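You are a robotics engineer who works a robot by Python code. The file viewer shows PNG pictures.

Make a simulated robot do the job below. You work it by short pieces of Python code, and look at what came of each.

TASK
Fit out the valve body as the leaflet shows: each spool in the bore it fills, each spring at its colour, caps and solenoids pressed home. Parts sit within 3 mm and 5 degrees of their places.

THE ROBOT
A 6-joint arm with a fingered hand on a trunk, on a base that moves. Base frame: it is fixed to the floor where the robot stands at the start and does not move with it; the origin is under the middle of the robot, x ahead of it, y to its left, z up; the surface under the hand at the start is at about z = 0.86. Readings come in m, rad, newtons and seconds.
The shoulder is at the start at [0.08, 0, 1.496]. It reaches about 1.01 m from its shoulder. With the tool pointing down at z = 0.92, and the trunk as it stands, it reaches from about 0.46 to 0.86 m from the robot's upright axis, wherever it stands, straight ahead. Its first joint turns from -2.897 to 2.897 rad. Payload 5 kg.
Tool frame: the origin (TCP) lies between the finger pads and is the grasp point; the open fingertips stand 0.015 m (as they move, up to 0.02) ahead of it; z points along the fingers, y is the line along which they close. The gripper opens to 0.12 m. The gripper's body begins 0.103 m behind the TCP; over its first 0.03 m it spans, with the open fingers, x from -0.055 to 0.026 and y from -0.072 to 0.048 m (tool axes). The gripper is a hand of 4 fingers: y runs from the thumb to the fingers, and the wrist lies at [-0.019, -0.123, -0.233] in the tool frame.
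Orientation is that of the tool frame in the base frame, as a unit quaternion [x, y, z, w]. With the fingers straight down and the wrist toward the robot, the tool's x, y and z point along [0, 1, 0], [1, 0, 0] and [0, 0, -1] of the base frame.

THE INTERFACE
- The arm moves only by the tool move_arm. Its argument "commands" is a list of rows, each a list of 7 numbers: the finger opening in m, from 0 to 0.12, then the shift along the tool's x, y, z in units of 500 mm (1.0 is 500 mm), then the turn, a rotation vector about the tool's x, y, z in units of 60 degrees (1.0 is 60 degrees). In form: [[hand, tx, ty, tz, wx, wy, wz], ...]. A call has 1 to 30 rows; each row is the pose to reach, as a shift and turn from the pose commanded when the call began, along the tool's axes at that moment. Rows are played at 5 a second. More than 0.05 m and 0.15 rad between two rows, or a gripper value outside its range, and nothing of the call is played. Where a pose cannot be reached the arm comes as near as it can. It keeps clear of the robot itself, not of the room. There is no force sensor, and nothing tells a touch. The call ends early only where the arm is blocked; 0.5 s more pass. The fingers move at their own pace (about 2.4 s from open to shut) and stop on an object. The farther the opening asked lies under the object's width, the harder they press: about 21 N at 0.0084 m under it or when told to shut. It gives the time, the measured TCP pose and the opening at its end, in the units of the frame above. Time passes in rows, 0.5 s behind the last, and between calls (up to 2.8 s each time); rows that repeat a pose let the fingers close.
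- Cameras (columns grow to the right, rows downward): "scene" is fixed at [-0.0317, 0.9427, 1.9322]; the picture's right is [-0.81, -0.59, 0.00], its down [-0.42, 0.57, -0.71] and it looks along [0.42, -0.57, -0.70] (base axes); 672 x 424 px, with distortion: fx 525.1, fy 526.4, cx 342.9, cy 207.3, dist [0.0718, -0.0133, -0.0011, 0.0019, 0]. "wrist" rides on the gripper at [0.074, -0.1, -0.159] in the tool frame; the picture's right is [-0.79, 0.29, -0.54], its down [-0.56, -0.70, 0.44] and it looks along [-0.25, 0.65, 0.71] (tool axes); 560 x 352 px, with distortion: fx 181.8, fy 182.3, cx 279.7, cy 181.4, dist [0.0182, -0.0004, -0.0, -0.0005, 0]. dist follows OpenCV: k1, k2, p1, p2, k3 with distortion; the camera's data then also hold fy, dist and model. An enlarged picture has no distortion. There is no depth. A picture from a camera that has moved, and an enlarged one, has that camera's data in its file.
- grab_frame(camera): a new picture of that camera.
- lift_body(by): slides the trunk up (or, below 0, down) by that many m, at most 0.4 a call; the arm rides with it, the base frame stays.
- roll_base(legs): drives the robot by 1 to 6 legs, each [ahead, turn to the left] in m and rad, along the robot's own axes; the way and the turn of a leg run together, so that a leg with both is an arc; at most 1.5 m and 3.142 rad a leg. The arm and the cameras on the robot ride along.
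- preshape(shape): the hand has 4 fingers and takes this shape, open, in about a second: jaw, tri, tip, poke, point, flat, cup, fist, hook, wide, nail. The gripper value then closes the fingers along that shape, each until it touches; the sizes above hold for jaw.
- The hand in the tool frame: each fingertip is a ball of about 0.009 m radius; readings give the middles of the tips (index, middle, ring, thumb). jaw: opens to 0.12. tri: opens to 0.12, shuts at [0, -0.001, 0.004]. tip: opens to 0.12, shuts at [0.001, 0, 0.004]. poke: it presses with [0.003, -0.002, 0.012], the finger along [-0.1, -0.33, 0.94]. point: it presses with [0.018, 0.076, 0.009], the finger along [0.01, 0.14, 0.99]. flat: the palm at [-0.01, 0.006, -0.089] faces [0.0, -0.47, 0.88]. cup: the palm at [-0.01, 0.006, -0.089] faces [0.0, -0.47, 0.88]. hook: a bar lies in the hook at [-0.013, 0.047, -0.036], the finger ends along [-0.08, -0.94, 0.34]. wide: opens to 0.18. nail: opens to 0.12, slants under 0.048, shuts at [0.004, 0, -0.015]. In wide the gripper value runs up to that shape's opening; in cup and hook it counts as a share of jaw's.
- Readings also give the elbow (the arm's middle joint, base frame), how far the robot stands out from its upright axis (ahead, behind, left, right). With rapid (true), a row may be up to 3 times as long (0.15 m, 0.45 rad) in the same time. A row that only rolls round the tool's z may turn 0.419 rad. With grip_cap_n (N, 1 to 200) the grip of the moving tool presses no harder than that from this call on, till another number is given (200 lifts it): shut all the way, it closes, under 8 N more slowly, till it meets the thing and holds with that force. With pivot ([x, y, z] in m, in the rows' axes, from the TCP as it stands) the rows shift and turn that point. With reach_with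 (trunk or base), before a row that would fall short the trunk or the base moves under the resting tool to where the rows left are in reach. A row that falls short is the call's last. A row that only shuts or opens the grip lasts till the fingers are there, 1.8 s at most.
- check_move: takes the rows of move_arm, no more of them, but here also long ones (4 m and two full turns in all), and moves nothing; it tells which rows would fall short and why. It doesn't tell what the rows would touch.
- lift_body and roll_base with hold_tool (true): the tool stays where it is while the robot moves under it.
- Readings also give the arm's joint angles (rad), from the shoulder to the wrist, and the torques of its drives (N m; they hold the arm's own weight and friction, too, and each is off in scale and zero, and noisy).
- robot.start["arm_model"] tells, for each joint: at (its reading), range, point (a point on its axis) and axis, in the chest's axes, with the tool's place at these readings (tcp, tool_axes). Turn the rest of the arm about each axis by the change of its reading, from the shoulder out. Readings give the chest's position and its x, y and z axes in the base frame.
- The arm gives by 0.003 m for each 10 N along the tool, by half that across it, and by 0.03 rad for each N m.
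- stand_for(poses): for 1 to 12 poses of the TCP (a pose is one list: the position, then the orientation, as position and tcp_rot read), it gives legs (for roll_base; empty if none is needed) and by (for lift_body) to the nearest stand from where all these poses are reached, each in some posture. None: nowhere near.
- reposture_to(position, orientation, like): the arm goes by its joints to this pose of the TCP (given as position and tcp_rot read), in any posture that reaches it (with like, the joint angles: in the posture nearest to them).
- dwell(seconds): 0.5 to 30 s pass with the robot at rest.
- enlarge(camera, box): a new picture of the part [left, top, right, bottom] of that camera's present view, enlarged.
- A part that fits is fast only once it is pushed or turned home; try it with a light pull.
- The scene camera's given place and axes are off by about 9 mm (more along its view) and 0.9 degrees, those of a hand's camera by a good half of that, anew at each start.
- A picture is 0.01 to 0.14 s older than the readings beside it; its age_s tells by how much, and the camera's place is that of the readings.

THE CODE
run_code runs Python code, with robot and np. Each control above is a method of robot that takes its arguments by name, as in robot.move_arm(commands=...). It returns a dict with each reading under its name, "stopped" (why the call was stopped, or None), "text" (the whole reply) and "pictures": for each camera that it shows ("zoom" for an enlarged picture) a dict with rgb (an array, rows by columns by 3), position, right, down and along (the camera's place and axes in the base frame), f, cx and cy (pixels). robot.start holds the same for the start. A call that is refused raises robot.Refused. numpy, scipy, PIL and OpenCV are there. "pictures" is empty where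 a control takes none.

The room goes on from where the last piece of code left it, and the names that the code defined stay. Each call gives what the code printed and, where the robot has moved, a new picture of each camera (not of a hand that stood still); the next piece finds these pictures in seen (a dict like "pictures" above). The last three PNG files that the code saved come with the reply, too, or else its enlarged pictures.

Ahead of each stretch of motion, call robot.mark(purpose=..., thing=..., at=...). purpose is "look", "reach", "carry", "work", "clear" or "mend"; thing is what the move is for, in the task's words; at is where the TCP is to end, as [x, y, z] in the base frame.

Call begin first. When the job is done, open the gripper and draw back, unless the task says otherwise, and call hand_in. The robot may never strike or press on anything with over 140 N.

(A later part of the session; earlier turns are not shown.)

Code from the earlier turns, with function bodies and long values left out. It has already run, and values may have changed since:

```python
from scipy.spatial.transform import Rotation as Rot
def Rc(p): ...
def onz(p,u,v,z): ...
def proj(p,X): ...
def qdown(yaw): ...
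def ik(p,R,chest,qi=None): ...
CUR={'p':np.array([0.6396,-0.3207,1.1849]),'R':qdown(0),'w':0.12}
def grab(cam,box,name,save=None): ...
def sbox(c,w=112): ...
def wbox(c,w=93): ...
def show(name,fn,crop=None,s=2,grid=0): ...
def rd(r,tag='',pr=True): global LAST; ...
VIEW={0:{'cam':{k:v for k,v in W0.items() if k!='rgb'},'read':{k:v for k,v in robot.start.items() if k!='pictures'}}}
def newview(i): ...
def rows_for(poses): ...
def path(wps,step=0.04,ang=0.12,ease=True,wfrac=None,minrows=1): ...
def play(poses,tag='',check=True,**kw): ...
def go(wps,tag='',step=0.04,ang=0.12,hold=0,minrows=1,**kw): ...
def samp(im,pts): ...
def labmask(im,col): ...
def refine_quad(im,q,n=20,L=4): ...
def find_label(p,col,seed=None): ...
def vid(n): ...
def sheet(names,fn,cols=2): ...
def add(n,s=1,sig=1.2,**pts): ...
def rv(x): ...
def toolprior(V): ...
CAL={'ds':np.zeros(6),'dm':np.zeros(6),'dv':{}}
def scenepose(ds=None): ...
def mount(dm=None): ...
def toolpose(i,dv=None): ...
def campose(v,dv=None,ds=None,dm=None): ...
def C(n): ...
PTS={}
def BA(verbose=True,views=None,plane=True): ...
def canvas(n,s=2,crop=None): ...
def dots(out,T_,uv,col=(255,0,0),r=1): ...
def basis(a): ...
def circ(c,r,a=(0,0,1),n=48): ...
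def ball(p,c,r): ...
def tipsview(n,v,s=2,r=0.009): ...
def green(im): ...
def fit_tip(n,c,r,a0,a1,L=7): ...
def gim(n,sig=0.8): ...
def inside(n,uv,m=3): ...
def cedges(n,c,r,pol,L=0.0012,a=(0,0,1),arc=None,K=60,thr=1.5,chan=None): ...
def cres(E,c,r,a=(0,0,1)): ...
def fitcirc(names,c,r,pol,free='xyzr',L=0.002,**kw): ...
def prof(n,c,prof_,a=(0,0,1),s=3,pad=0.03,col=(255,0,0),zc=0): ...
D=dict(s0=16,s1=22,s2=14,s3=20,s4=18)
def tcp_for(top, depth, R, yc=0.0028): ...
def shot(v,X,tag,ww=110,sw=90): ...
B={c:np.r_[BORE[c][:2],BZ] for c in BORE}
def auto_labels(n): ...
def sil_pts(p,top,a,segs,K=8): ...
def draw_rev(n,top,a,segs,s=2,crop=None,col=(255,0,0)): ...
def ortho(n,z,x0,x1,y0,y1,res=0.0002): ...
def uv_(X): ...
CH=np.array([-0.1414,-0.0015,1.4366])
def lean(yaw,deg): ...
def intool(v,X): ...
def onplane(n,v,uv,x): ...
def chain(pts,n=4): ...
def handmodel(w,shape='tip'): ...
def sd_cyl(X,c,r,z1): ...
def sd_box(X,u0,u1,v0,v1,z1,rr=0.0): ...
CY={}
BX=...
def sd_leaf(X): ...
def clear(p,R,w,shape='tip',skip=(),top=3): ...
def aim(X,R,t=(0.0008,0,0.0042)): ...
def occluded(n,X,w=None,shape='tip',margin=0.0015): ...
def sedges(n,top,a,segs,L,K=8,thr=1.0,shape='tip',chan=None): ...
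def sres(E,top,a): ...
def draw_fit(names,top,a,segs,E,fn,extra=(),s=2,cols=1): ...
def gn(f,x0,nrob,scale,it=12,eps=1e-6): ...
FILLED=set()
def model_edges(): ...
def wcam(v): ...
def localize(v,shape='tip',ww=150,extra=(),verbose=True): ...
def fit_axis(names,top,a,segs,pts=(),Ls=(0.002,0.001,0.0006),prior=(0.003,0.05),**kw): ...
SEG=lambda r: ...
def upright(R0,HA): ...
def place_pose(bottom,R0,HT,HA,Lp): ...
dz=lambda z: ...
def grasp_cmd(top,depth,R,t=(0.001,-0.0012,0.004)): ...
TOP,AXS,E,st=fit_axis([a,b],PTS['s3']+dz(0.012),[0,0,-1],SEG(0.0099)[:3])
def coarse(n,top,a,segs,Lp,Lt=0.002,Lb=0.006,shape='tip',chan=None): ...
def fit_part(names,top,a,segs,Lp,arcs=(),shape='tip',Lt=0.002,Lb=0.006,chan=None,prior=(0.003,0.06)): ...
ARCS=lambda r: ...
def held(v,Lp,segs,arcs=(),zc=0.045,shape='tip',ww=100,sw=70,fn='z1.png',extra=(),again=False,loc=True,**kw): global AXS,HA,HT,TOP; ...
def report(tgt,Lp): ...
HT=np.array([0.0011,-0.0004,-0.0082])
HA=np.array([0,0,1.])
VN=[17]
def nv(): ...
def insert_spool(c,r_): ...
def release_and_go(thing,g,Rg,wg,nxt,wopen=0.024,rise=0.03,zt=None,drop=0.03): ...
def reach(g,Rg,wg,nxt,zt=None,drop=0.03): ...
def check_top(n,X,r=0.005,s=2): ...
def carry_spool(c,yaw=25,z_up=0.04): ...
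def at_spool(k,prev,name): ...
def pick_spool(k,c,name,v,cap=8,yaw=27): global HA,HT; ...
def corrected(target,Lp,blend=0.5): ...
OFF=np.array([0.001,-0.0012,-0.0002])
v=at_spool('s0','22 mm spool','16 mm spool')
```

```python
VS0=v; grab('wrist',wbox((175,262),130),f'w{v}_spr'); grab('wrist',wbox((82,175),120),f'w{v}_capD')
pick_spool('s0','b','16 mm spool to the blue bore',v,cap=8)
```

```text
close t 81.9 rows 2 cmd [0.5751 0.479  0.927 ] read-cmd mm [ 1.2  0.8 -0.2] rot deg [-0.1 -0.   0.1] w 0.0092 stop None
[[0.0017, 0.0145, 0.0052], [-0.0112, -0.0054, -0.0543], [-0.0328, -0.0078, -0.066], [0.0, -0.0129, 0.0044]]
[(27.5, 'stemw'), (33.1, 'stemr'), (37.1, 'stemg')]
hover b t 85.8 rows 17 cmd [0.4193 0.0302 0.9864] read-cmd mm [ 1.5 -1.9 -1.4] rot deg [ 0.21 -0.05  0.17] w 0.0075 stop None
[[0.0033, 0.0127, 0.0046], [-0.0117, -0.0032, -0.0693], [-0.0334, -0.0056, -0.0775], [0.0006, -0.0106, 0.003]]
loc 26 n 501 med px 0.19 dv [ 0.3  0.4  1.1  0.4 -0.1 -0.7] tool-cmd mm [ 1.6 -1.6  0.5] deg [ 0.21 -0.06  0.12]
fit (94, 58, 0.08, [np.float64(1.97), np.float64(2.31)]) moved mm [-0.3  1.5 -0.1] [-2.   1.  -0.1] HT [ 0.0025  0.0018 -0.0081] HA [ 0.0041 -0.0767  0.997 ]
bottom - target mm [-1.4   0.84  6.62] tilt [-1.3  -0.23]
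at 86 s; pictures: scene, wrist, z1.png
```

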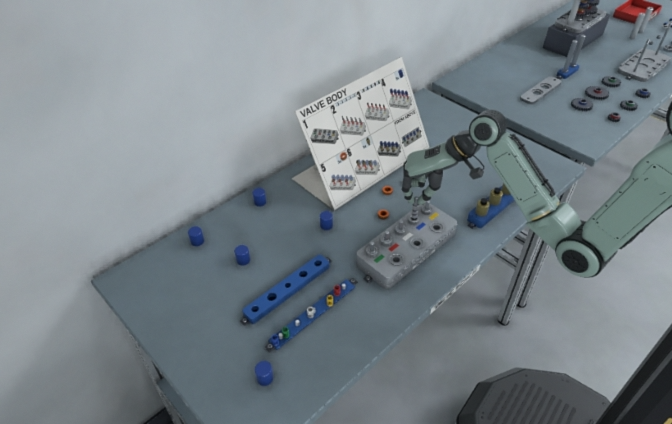

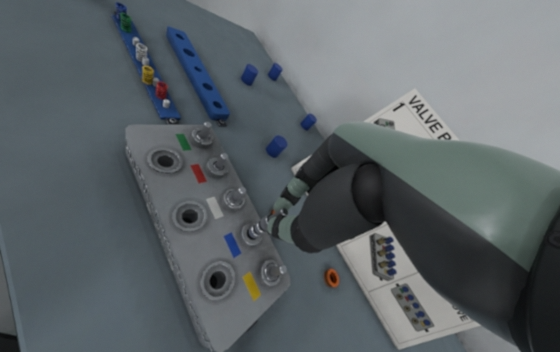

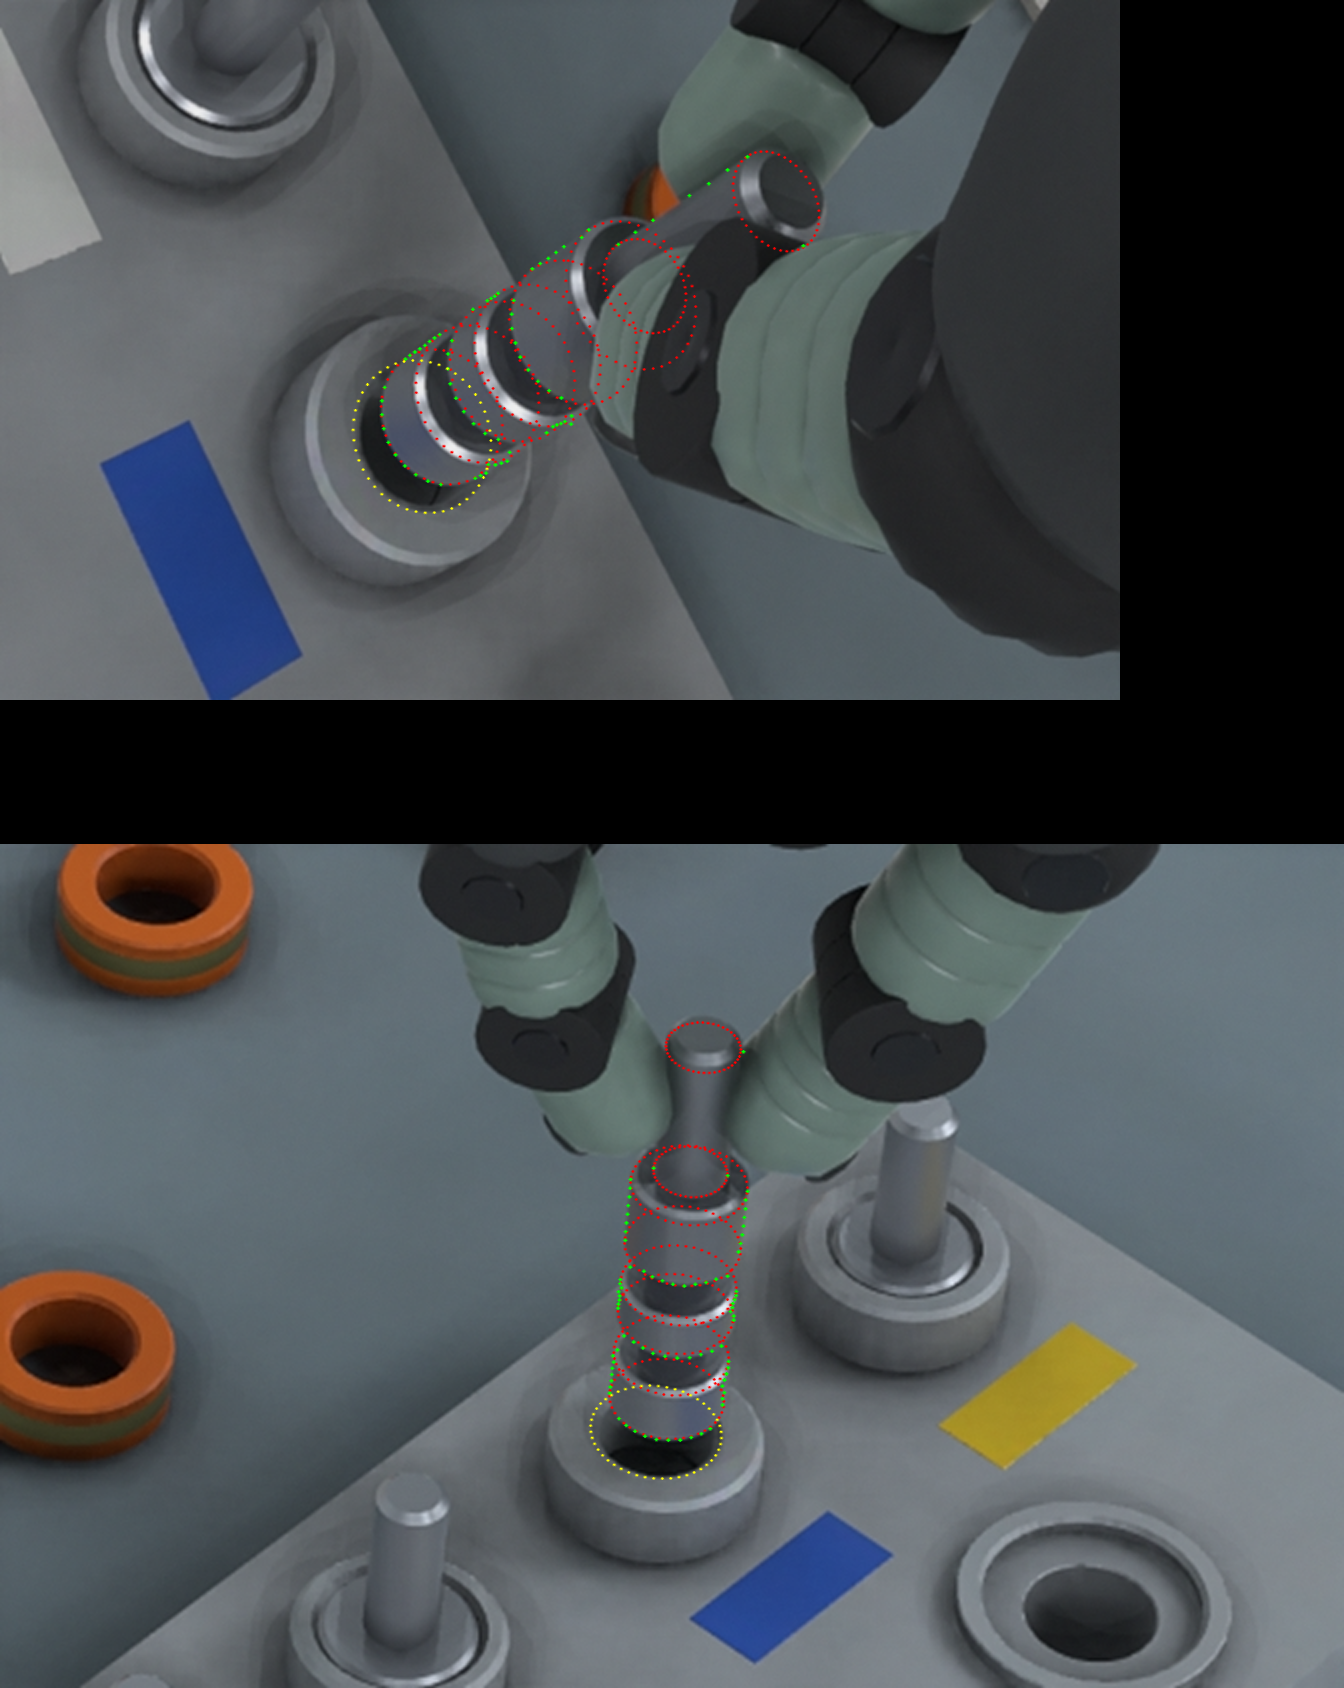

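```python
OFF=np.array([0.001,-0.0007,0.0001])
print(insert_spool('b',0.0079)); print(LAST['fingertips'])
FILLED.add('b'); CY['stemb']=(B['b'],0.005,0.9445)
grab('scene',sbox((295,325),90),'s_sprL2'); grab('scene',sbox((328,300),90),'s_sprR2')
SP={}
for k,names in dict(R=['s_sprR2','w3_sprB','w4_sprB','w6_c','w7_b'],Y=['s_sprR2','w3_sprB','w4_sprB','w6_c','w7_b'],W=['s_sprR2','s_sprL2','w3_sprA','w4_sprA','w7_b'],G=['s_sprL2','w3_sprA','w4_sprA'],B=['s_sprL2','w3_sprA','w4_sprA']).items():
    x,e,E=fitcirc(names,PTS['spr'+k],0.0074,0,L=0.0007,arc=(180,100)); x2,e2,E2=fitcirc(names,PTS['spr'+k],0.0053,+1,L=0.0008)
    print(k,PTS['spr'+k],x,round(e,2),x2,round(e2,2),uv_(x[:3])); SP[k]=x[:3]
outs=[prof('s_sprR2' if k in 'RYW' else 's_sprL2',SP[k],[(0,0.0074),(0,0.0053),(-0.022,0.0074)],s=4,pad=0.018,zc=-0.011,col=(255,0,255)) for k in 'RYWGB']
sheet(outs,'z2.png',3); show(f'w{VS0}_spr','z3.png')
```

```text
enter t 87.3 rows 5 cmd [0.4196 0.0287 0.968 ] read-cmd mm [ 1.3 -0.2  1. ] rot deg [0.14 0.2  0.26] w 0.0075 stop None
loc 27 n 474 med px 0.17 dv [ 0.   0.3 -0.   0.1 -0.  -1.3] tool-cmd mm [ 1.3 -0.4  0.3] deg [0.12 0.19 0.16]
fit (69, 38, 0.08, [np.float64(2.53), np.float64(2.13)]) moved mm [ 1.  -0.   0.2] [-0.6 -0.4  0.2] HT [ 0.002   0.0027 -0.0082] HA [ 0.0108 -0.0998  0.9949]
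bottom - target mm [ -0.91   0.27 -11.84] tilt [-1.61 -0.35]
home t 88.5 rows 4 cmd [0.4189 0.0282 0.9361] read-cmd mm [ 1.3 -1.1  0.2] rot deg [-0.1   0.01  0.08] w 0.0074 stop None
True
[[0.0033, 0.0127, 0.0046], [-0.0117, -0.0032, -0.0693], [-0.0334, -0.0056, -0.0775], [0.0006, -0.0106, 0.003]]
R [0.4557 0.3199 0.8904] [0.4557 0.3201 0.8907 0.0076] 0.11 [0.4557 0.3201 0.8909 0.0054] 0.12 [0.2377 0.0184]
Y [0.4503 0.3539 0.8903] [0.4505 0.354  0.8908 0.0076] 0.09 [0.4504 0.354  0.8908 0.0055] 0.1 [0.2704 0.0083]
W [0.4663 0.408  0.8902] [0.4665 0.4082 0.8908 0.0075] 0.1 [0.4664 0.4081 0.8908 0.0054] 0.13 [0.3263 0.0161]
G [0.4761 0.4838 0.8903] [0.4763 0.484  0.8904 0.0076] 0.09 [0.4763 0.4839 0.8906 0.0055] 0.12 [0.4028 0.0147]
B [0.4816 0.5125 0.8902] [0.4817 0.5125 0.8904 0.0076] 0.08 [0.4817 0.5125 0.8906 0.0054] 0.14 [0.4318 0.0159]
at 89 s; pictures: scene, wrist, z1.png, z2.png, z3.png
```

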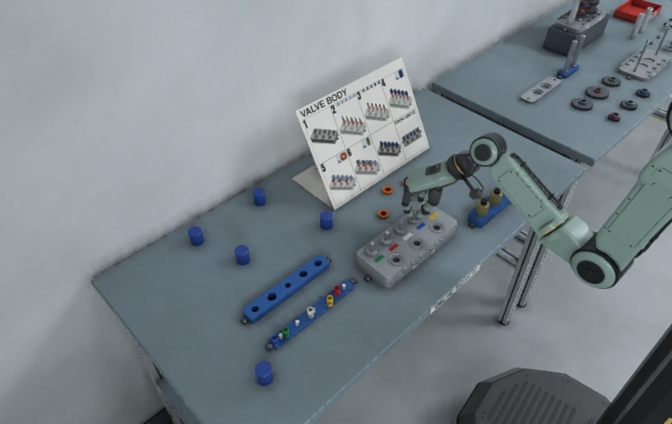

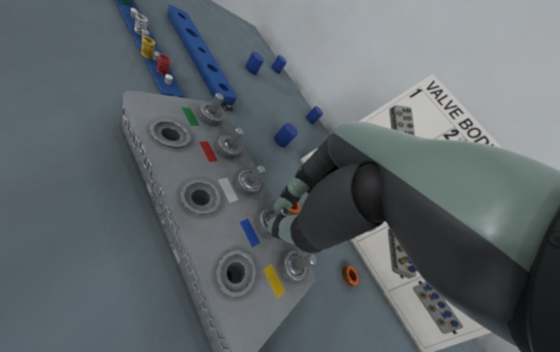

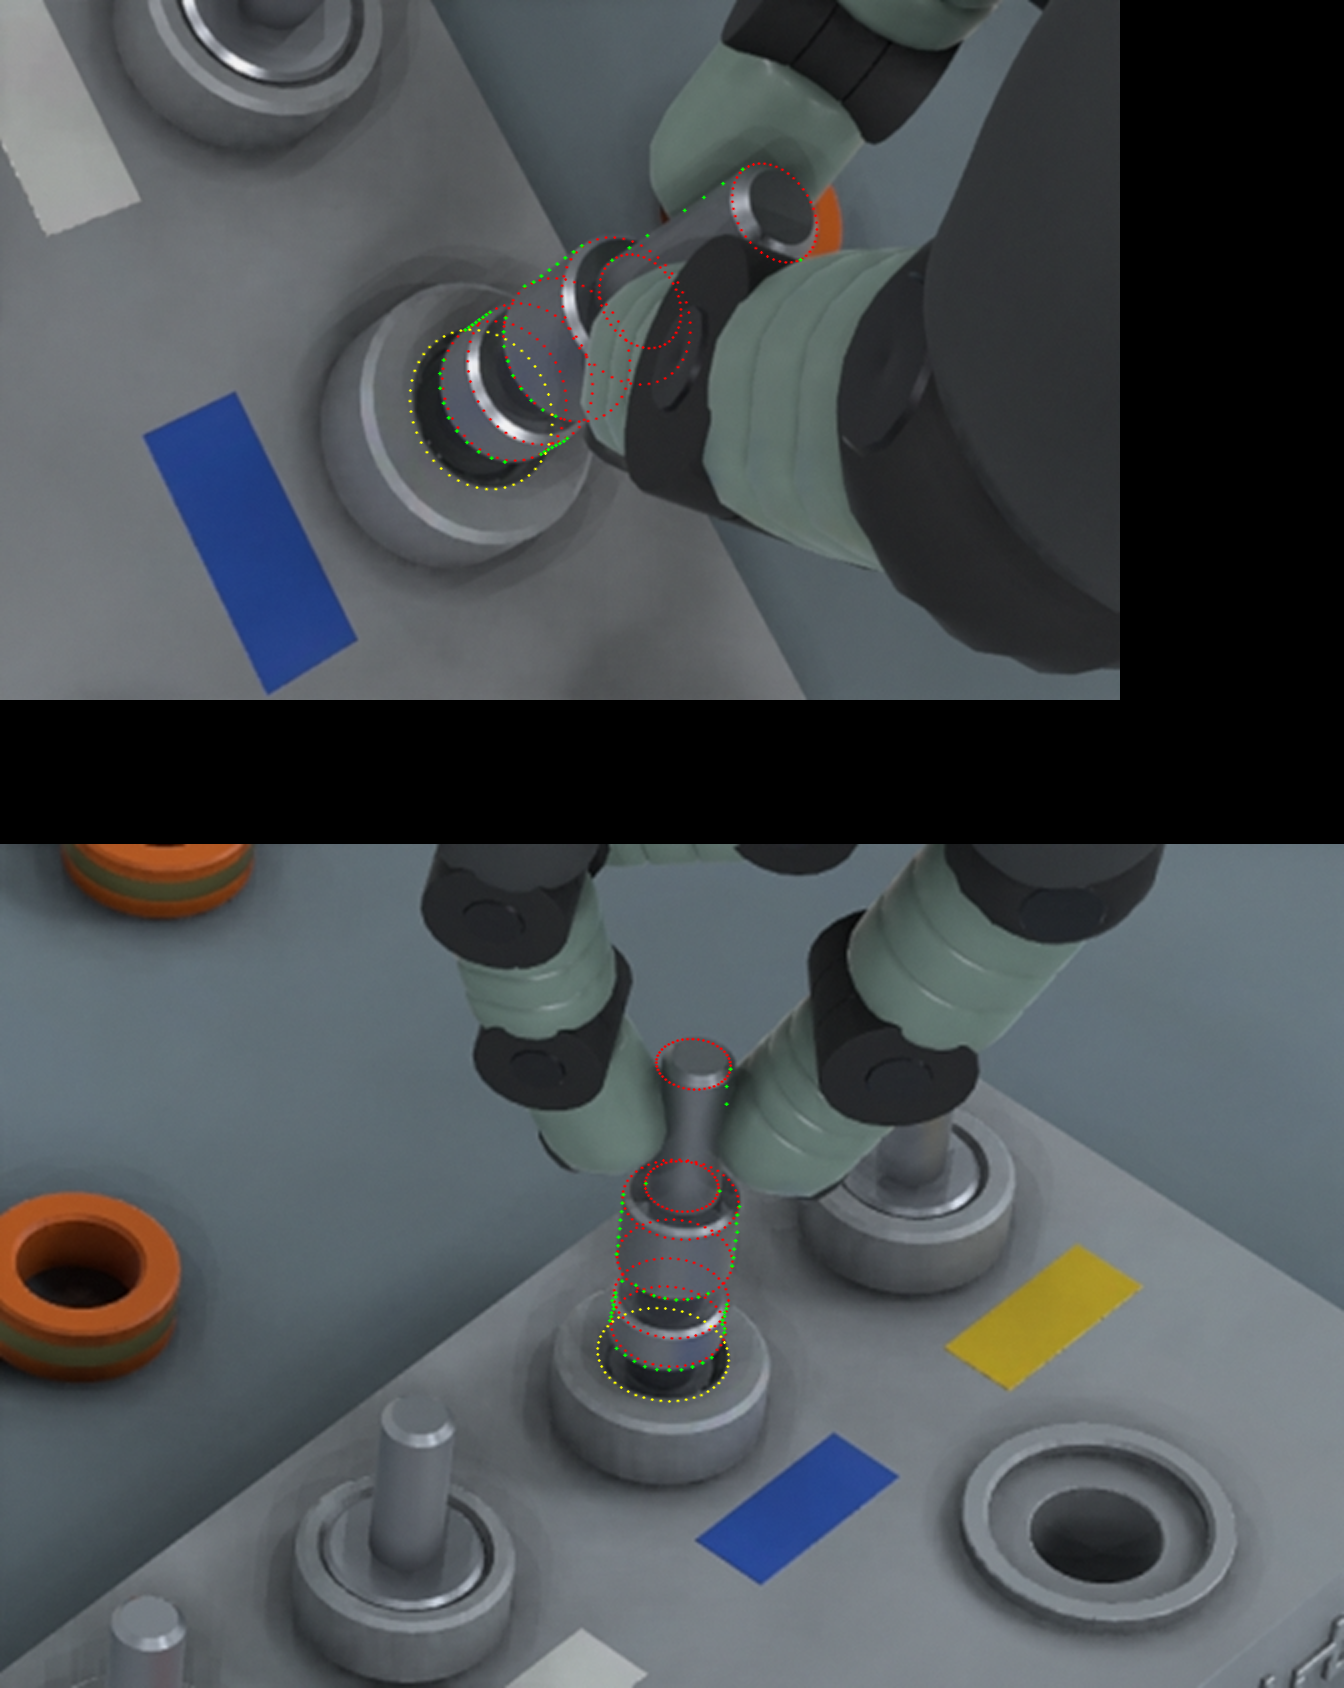

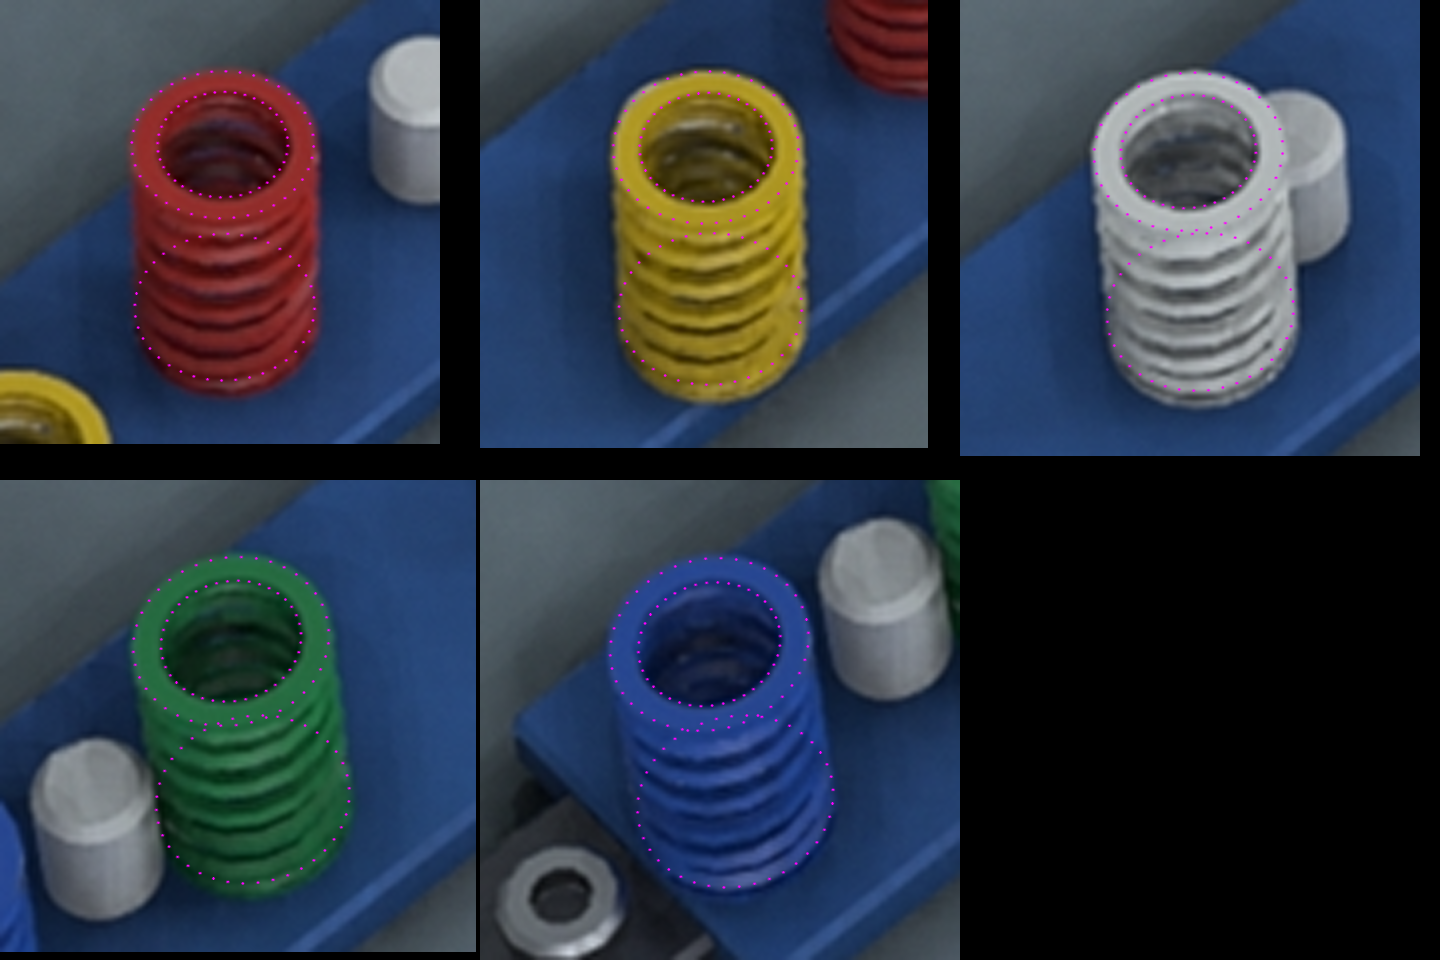

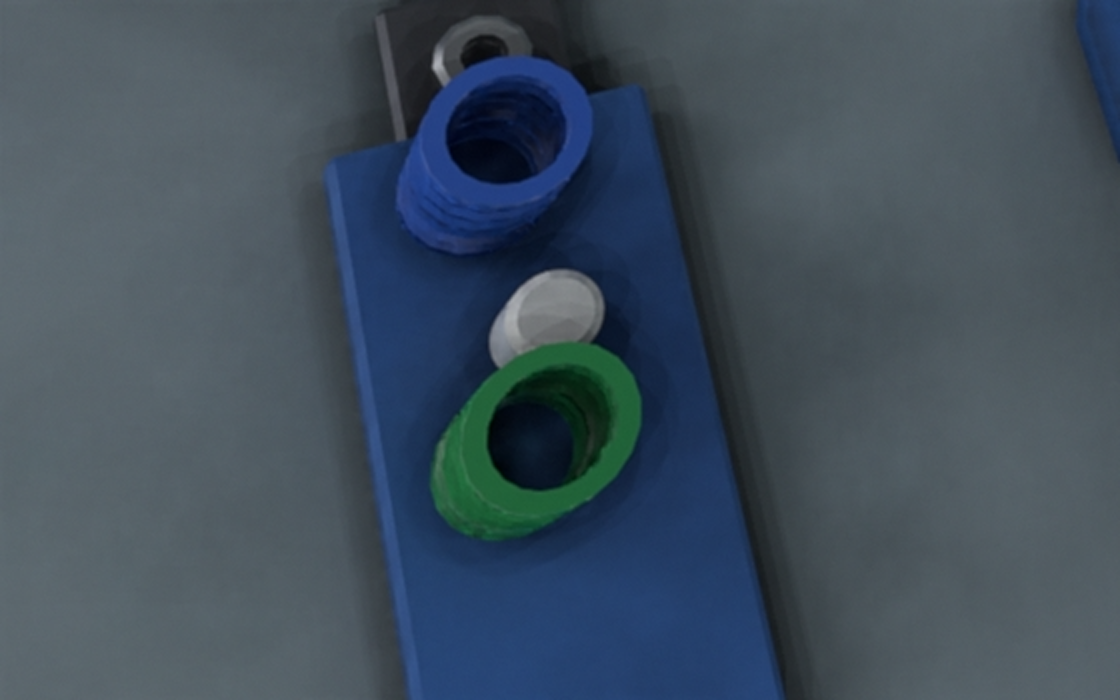

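```python
for k in SP: SP[k]=np.r_[SP[k][:2],0.8907]; CY['spr'+k]=(SP[k],0.0076,0.8907)
PEG=[PTS['P4']+i*(PTS['P1']-PTS['P4'])/3 for i in range(5)]
for i,p in enumerate(PEG): CY[f'peg{i}']=(p,0.0048,0.8785)
BX['strip']=(0.189,0.44,0.001,0.033,0.8667,0)
HA0=np.array([0,-0.07,0.9975]); gone=[]
for k in 'RYWGB':
    gone.append('spr'+k); row=[]
    for yaw in(-10,0,10,20,30,40):
        R=upright(qdown(yaw),HA0); p=aim(SP[k]-dz(0.008),R,(0.001,-0.0003,0.0043))
        c=min(clear(p,R,w,skip=tuple(gone)+('strip','table'),top=1)[0] for w in(0.028,0.02,0.011)); row.append((yaw,c[0],c[2],round(ik(p,R,CH,LAST['joint angles'])[1],3)))
    print(k,row)
```

```text
R [(-10, 12.8, 'peg0', np.float64(0.0)), (0, 10.5, 'peg0', np.float64(0.0)), (10, 8.1, 'peg0', np.float64(0.0)), (20, 5.6, 'peg0', np.float64(0.0)), (30, 3.0, 'peg0', np.float64(0.0)), (40, 0.4, 'peg0', np.float64(0.0))]
Y [(-10, -3.6, 'peg1', np.float64(0.0)), (0, -2.4, 'peg1', np.float64(0.0)), (10, -0.9, 'peg1', np.float64(0.0)), (20, 0.8, 'peg1', np.float64(0.0)), (30, 2.5, 'peg1', np.float64(0.0)), (40, 4.2, 'peg1', np.float64(0.0))]
W [(-10, 4.0, 'peg2', np.float64(0.0)), (0, 5.1, 'peg2', np.float64(0.0)), (10, 3.4, 'peg2', np.float64(0.0)), (20, 1.6, 'peg2', np.float64(0.0)), (30, -0.2, 'peg2', np.float64(0.0)), (40, -2.1, 'peg2', np.float64(0.0))]
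G [(-10, 3.3, 'peg4', np.float64(0.0)), (0, 1.6, 'peg4', np.float64(0.0)), (10, -0.2, 'peg4', np.float64(0.0)), (20, -1.8, 'peg4', np.float64(0.0)), (30, -3.2, 'peg4', np.float64(0.0)), (40, -4.0, 'peg4', np.float64(0.0))]
B [(-10, 7.7, 'peg4', np.float64(0.0)), (0, 8.3, 'peg4', np.float64(0.0)), (10, 6.2, 'peg4', np.float64(0.0)), (20, 3.9, 'peg4', np.float64(0.0)), (30, 1.6, 'peg4', np.float64(0.0)), (40, -0.8, 'peg4', np.float64(0.0))]
at 89 s; pictures: none, as the robot has not moved
```

```python
def loc_circles(v,circles,names,shape='tip',L0=0.0016):
    dv=CAL['dv'].get(v,np.zeros(6)).copy()
    for L in (L0,0.0008,0.0006):
        CAL['dv'][v]=dv; EE=[]
        for (c,r_,pol,arc) in circles:
            for n in names:
                e=cedges(n,c,r_,pol,L,arc=arc,K=30,thr=2.0)
                if len(e)>3:
                    Xs=np.array([onz(C(n),*uv,c[2]) for _,uv in e]); oc=occluded(n,Xs,shape=shape); e=[q for q,o_ in zip(e,oc) if not o_]
                    if len(e)>3: EE.append((c,r_,e))
        def f(d):
            CAL['dv'][v]=d; return np.r_[np.concatenate([cres(e,c,r_) for c,r_,e in EE])/0.25,d[:3]/0.0008,d[3:]/0.0013]
        nr=sum(len(e[2]) for e in EE); dv,res,H=gn(f,dv,nr,0.6)
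    CAL['dv'][v]=dv; tp,tR=toolpose(v)
    print('loc',v,'n',nr,'med mm',round(np.median(np.abs(res[:nr]))*0.25,2),'dv',(dv*1000).round(1),'tool-cmd',((tp-VIEW[v]['cmd'][0])*1000).round(1))
SPY=dict(R=10,Y=45,W=0,G=-10,B=5); SPN=dict(R='red',Y='yellow',W='white',G='green',B='blue'); LEFT=list('RYWGB'); TS=np.array([0.0012,-0.0003,0.0043])
def at_spring(k,prev,**kw):
    R=upright(qdown(SPY[k]),HA0); g=aim(SP[k]-dz(0.0075),R,TS)-OFF
    r=release_and_go(prev,g,R,0.028,SPN[k]+' spring',drop=0.025,**kw)
    v=nv(); newview(v); a,b=shot(v,SP[k]-dz(0.008),'g',100,60); names=[a]
    for j in LEFT:
        if j!=k and len(names)<3:
            uv=proj(wcam(v),SP[j])
            if 10<uv[0]<550 and 10<uv[1]<340 and not any(inside(n,proj(C(n),SP[j]),50) for n in names): names.append(shot(v,SP[j],'g'+j,110,0)[0])
    loc_circles(v,[(SP[j],0.0054,1,None) for j in LEFT]+[(SP[j],0.0076,0,(180,100)) for j in LEFT],names)
    print(r['fingertips'],'spring in tool',intool(v,SP[k]-dz(0.0075)))
    sheet([draw_rev(n,SP[k],np.array([0,0,-1.]),[(0,0.024,0.0076)],s=1,col=(255,0,255)) for n in(a,b)],'z1.png',2); return v
OFF=np.array([0.001,-0.0007,-0.0003])
v=at_spring('R','16 mm spool',zt=0.98)
```

```text
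release t 90.6 rows 3 cmd [0.4189 0.0282 0.9661] read-cmd mm [ 3.  -0.  -1.7] rot deg [-0.16 -0.09  0.08] w 0.0235 stop None
[(5.8, 'thumb', 'strip'), (6.1, 'thumb', 'sprR'), (9.1, 'thumb', 'sprR')]
at red spring t 93.4 rows 12 cmd [0.4549 0.3197 0.8878] read-cmd mm [ 0.2  0.8 -1.9] rot deg [-0.11 -0.15  0.31] w 0.0267 stop None
loc 28 n 290 med mm 0.09 dv [ 0.4 -0.6  1.   0.6  0.  -0.1] tool-cmd [ 0.1 -0.3 -0.5]
[[0.0012, 0.0231, 0.0046], [-0.0127, -0.0041, -0.0553], [-0.0324, -0.0077, -0.0648], [-0.0003, -0.0238, 0.0029]] spring in tool [0.0006 0.0005 0.0042]
at 93 s; pictures: scene, wrist, z1.png
```

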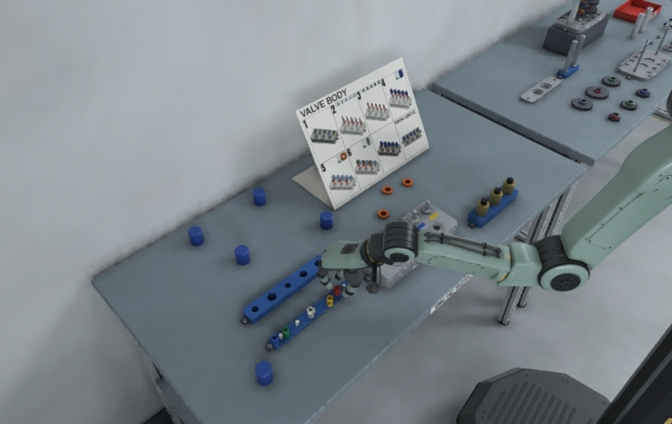

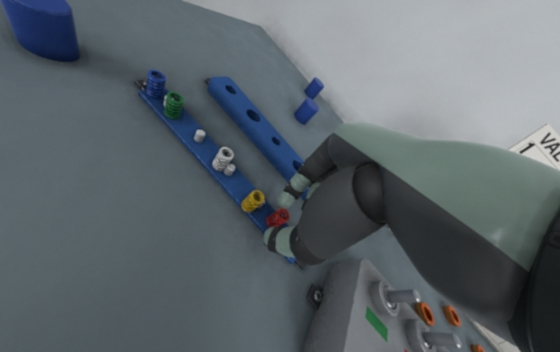

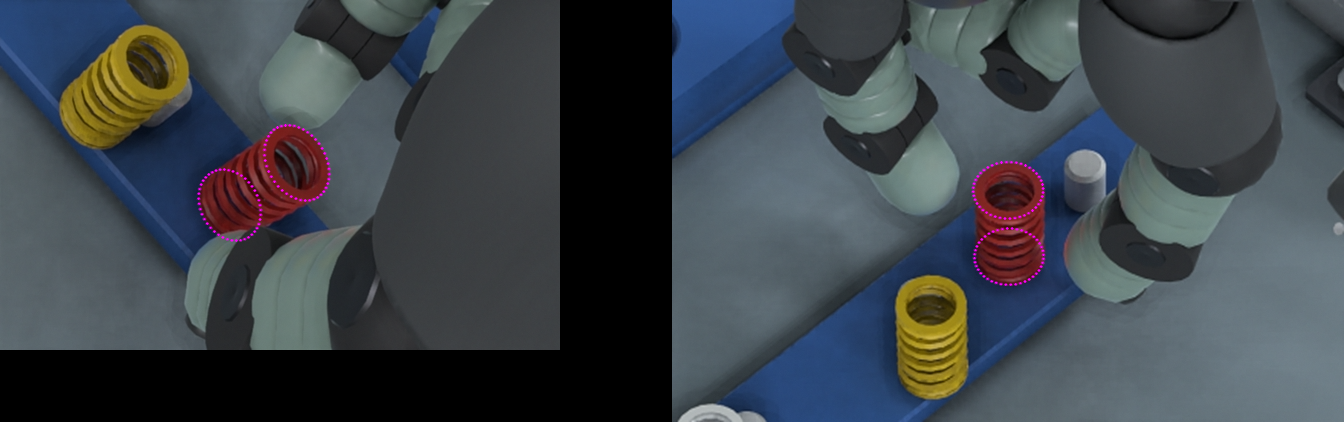

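```python
STZ=0.9447
def close_on(e,cap,w_pre=None):
    R=CUR['R']; g=CUR['p']+R@np.array(e); ps=[]
    if np.linalg.norm(e)>0.0006: ps=[(g,R,CUR['w'])]
    else: g=CUR['p'].copy()
    r=play(ps+[(g,R,0.0)],'close',grip_cap_n=cap); print(r['fingertips']); return r
def carry(h,Rn,zt,lift=0.02,via=None,step=0.042):
    p0=CUR['p'].copy(); via=h if via is None else via
    d=via-p0; d[2]=0; L=np.linalg.norm(d); d/=L
    p1=p0+dz(lift); p2=p0+d*0.02; p2[2]=max(p1[2]+0.005,zt-0.03); p3=p0+d*min(0.06,L*0.45); p3[2]=zt
    w=[(p1,CUR['R'],0,0.012),(p2,CUR['R'],0,0.03),(p3,None,0,step)]
    if via is not h: q=np.array(via,float); q[2]=zt; w.append((q,Rn,0,step)); d=h-via; d[2]=0; d/=np.linalg.norm(d)
    p4=h-d*0.012; p4[2]=max(h[2]+0.006,zt-0.006); w+=[(p4,Rn,0,step if via is h else 0.03),(h,Rn,0,0.012)]
    Rm=CUR['R']@rv(0.3*Rot.from_matrix(CUR['R'].T@Rn).as_rotvec()); w[2]=(p3,Rm,0,step)
    return path(w)
def part_clear(ps,Lp,r_,skip=()):
    bot=np.array([p+OFF+R@(HT+HA*Lp) for p,R,w in ps]); bot=np.concatenate([bot[:-1]+(bot[1:]-bot[:-1])*a for a in(0,0.25,0.5,0.75)]+[bot[-1:]]); out=[]
    for k,(c,r2,z1) in CY.items():
        if k in skip: continue
        d=np.c_[np.linalg.norm(bot[:,:2]-c[:2],axis=1)-r2-r_,bot[:,2]-z1]; out.append((round(float((np.linalg.norm(np.maximum(d,0),axis=1)+np.minimum(d.max(1),0)).min())*1000,1),k))
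    return sorted(out)[:4]
SSEG=[(0.003,0.0225,0.0075)]; SARC=[(0.0,0.0054,None,1),(0.0,0.0076,(180,100),0),(0.024,0.0075,(0,70),0)]
def pick_spring(k,v,cap=6,yaw=27):
    global HT,HA
    c=k.lower(); e=intool(v,SP[k]-dz(0.0075))-TS; e[2]=0
    r=close_on(e,cap); assert r['width']>0.006
    HA=HA0.copy(); HT=TS-HA*0.0075; CY.pop('spr'+k); LEFT.remove(k)
    h,Rn=place_pose(np.r_[B[c][:2],STZ+0.005],qdown(yaw),HT,HA,0.024); h=h-OFF
    robot.mark(purpose='carry',thing=f'{SPN[k]} spring onto the stem at the {SPN[k]} mark',at=(h-dz(0.031)).tolist())
    ps=carry(h,Rn,h[2]+0.012); print(part_clear(ps,0.024,0.0076),sorted([clear(p+OFF,R,0.012,top=1)[0] for p,R,w in ps])[:2])
    r=play(ps,'hover '+c); print(r['fingertips'])
    held(nv(),0.024,SSEG,SARC,zc=0.025,ww=80,sw=55,Lt=0.0025,Lb=0.003,prior=(0.003,0.1),extra=[circ(np.r_[B[c][:2],STZ-0.0012],0.005)]); report(np.r_[B[c][:2],STZ],0.024)
pick_spring('R',v)
```

```text
close t 95.1 rows 2 cmd [0.4558 0.3193 0.8879] read-cmd mm [ 0.2  1.1 -0.7] rot deg [-0.01 -0.22  0.23] w 0.0104 stop None
[[0.0022, 0.0134, 0.0048], [-0.012, -0.0037, -0.0626], [-0.0333, -0.0079, -0.0719], [-0.0009, -0.0168, 0.0025]]
[(5.2, 'stemr'), (10.6, 'peg0'), (12.8, 'stemg'), (14.6, 'peg1')] [(9.4, 'thumb', 'peg0'), (13.5, 'thumb', 'stemr')]
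hover r t 97.5 rows 10 cmd [0.4362 0.1366 0.9708] read-cmd mm [ 1.2  1.8 -0.4] rot deg [ 0.1   0.12 -0.24] w 0.0104 stop None
[[0.0022, 0.0134, 0.0048], [-0.0117, -0.0017, -0.0689], [-0.0331, -0.0049, -0.0774], [-0.0009, -0.0168, 0.0025]]
loc 29 n 439 med px 0.18 dv [ 0.7  0.1 -0.1  0.1  0.1  0.7] tool-cmd mm [ 1.9  1.6 -0.4] deg [ 0.11  0.15 -0.17]
fit (13, 45, 0.05, [np.float64(2.83), np.float64(2.83)]) moved mm [-2.   0.1  0.4] [-1.4  0.2  0.4] HT [ 0.0022 -0.0015 -0.0037] HA [-0.0055 -0.0435  0.999 ]
bottom - target mm [-0.57  2.57  5.3 ] tilt [1.35 0.52]
at 98 s; pictures: scene, wrist, z1.png
```

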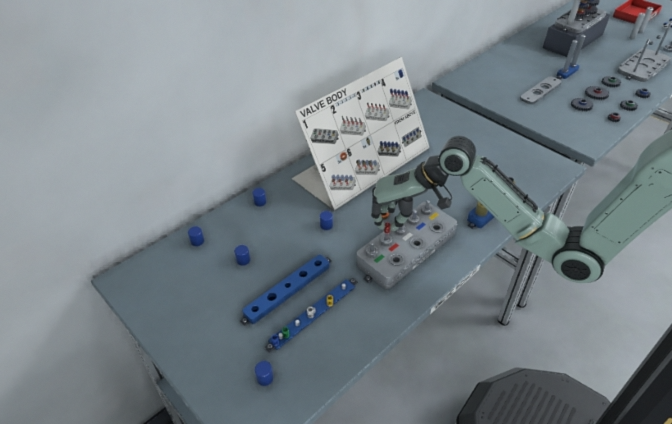

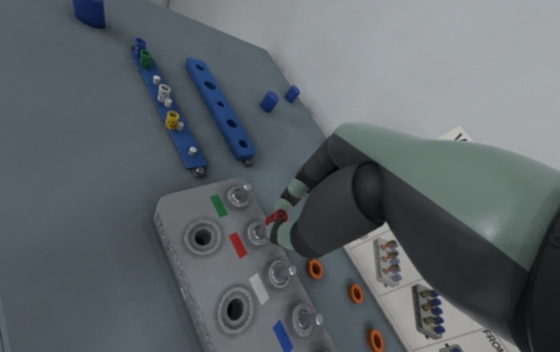

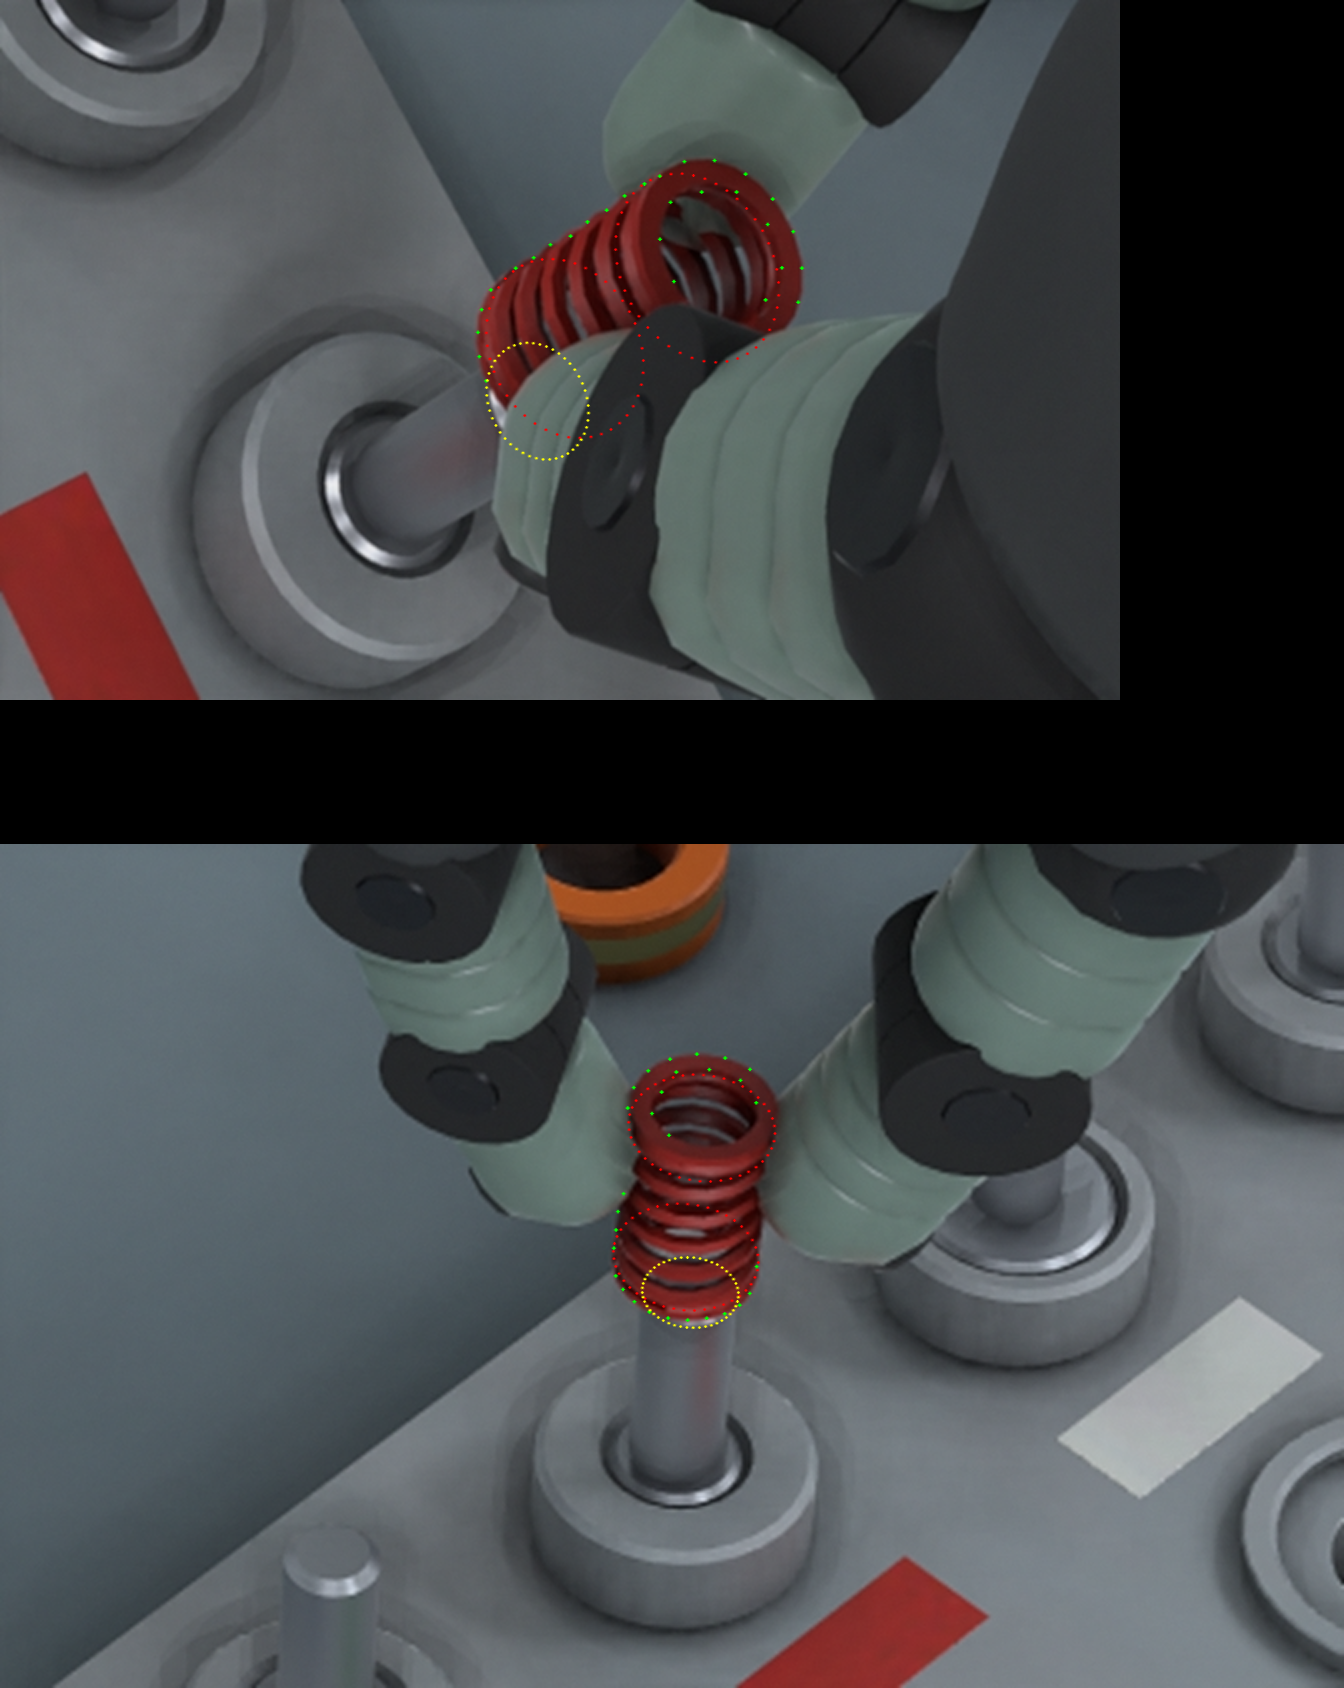

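```python
def remeasure_spring(c,segs=SSEG,arcs=SARC):
    held(nv(),0.024,segs,arcs,zc=0.02,ww=80,sw=55,Lt=0.001,Lb=0.0015,prior=(0.003,0.1),extra=[circ(np.r_[B[c][:2],STZ-0.0012],0.005)]); report(np.r_[B[c][:2],STZ],0.024)
    return TOP+AXS*0.024-np.r_[B[c][:2],STZ]
def thread(c):
    T0=np.r_[B[c][:2],STZ]
    p1,Rn=corrected(T0+dz(0.0015),0.024); p0=CUR['p'].copy()
    play([(p0+(p1-p0)*[1,1,0.4],Rn,0),(p1,Rn,0)],'align')
    e=remeasure_spring(c)
    if np.hypot(*e[:2])>0.0014 or e[2]<-0.0005: print('check'); return False
    p1,Rn=corrected(T0+dz(0.0005),0.024,0.2)
    play([(p1+dz(z),Rn,0) for z in(0,-0.002,-0.005,-0.010)],'on')
    e=remeasure_spring(c)
    if np.hypot(*e[:2])>0.0012 or abs(e[2]+0.0095)>0.002: print('check'); return False
    p2,Rn=corrected(B[c]+dz(0.0006),0.024,0.0); p0=CUR['p'].copy()
    play([(p0+(p2-p0)*[1,1,a],Rn,0) for a in(0.35,0.8,1.0)],'down'); return True
print(thread('r'))
```

```text
align t 98.2 rows 2 cmd [0.4377 0.1353 0.967 ] read-cmd mm [2.2 1.8 0.1] rot deg [-0.25 -0.03 -0.25] w 0.0104 stop None
loc 30 n 430 med px 0.2 dv [ 0.3 -0.5  0.3  0.3 -0.   0.6] tool-cmd mm [2.3 0.4 0.6] deg [-0.18 -0.05 -0.21]
fit (13, 45, 0.06, [np.float64(2.83), np.float64(2.83)]) moved mm [ 0. -0. -0.] [-0.1  0.  -0. ] HT [ 0.0022 -0.0015 -0.0036] HA [-0.0011 -0.048   0.9988]
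bottom - target mm [ 0.77 -0.14  2.48] tilt [-0.15 -0.19]
on t 99.4 rows 4 cmd [0.4371 0.1356 0.9552] read-cmd mm [0.5 0.6 0. ] rot deg [-0.44  0.12 -0.25] w 0.0103 stop None
loc 31 n 429 med px 0.19 dv [ 0.8 -0.  -0.   0.2 -0.1  0.7] tool-cmd mm [0.9 0.2 0. ] deg [-0.38  0.12 -0.2 ]
fit (12, 44, 0.06, [np.float64(2.83), np.float64(2.83)]) moved mm [-0.2  0.5  0.1] [ 0.6 -0.4  0.1] HT [ 0.0027 -0.0015 -0.0037] HA [-0.0505 -0.0343  0.9981]
bottom - target mm [-0.63 -0.43 -9.78] tilt [ 1.8  -2.37]
down t 100.2 rows 3 cmd [0.4384 0.1352 0.9393] read-cmd mm [ 0.5  0.7 -0.6] rot deg [-0.01 -0.17 -0.17] w 0.0103 stop None
True
at 100 s; pictures: scene, wrist, z1.png
```

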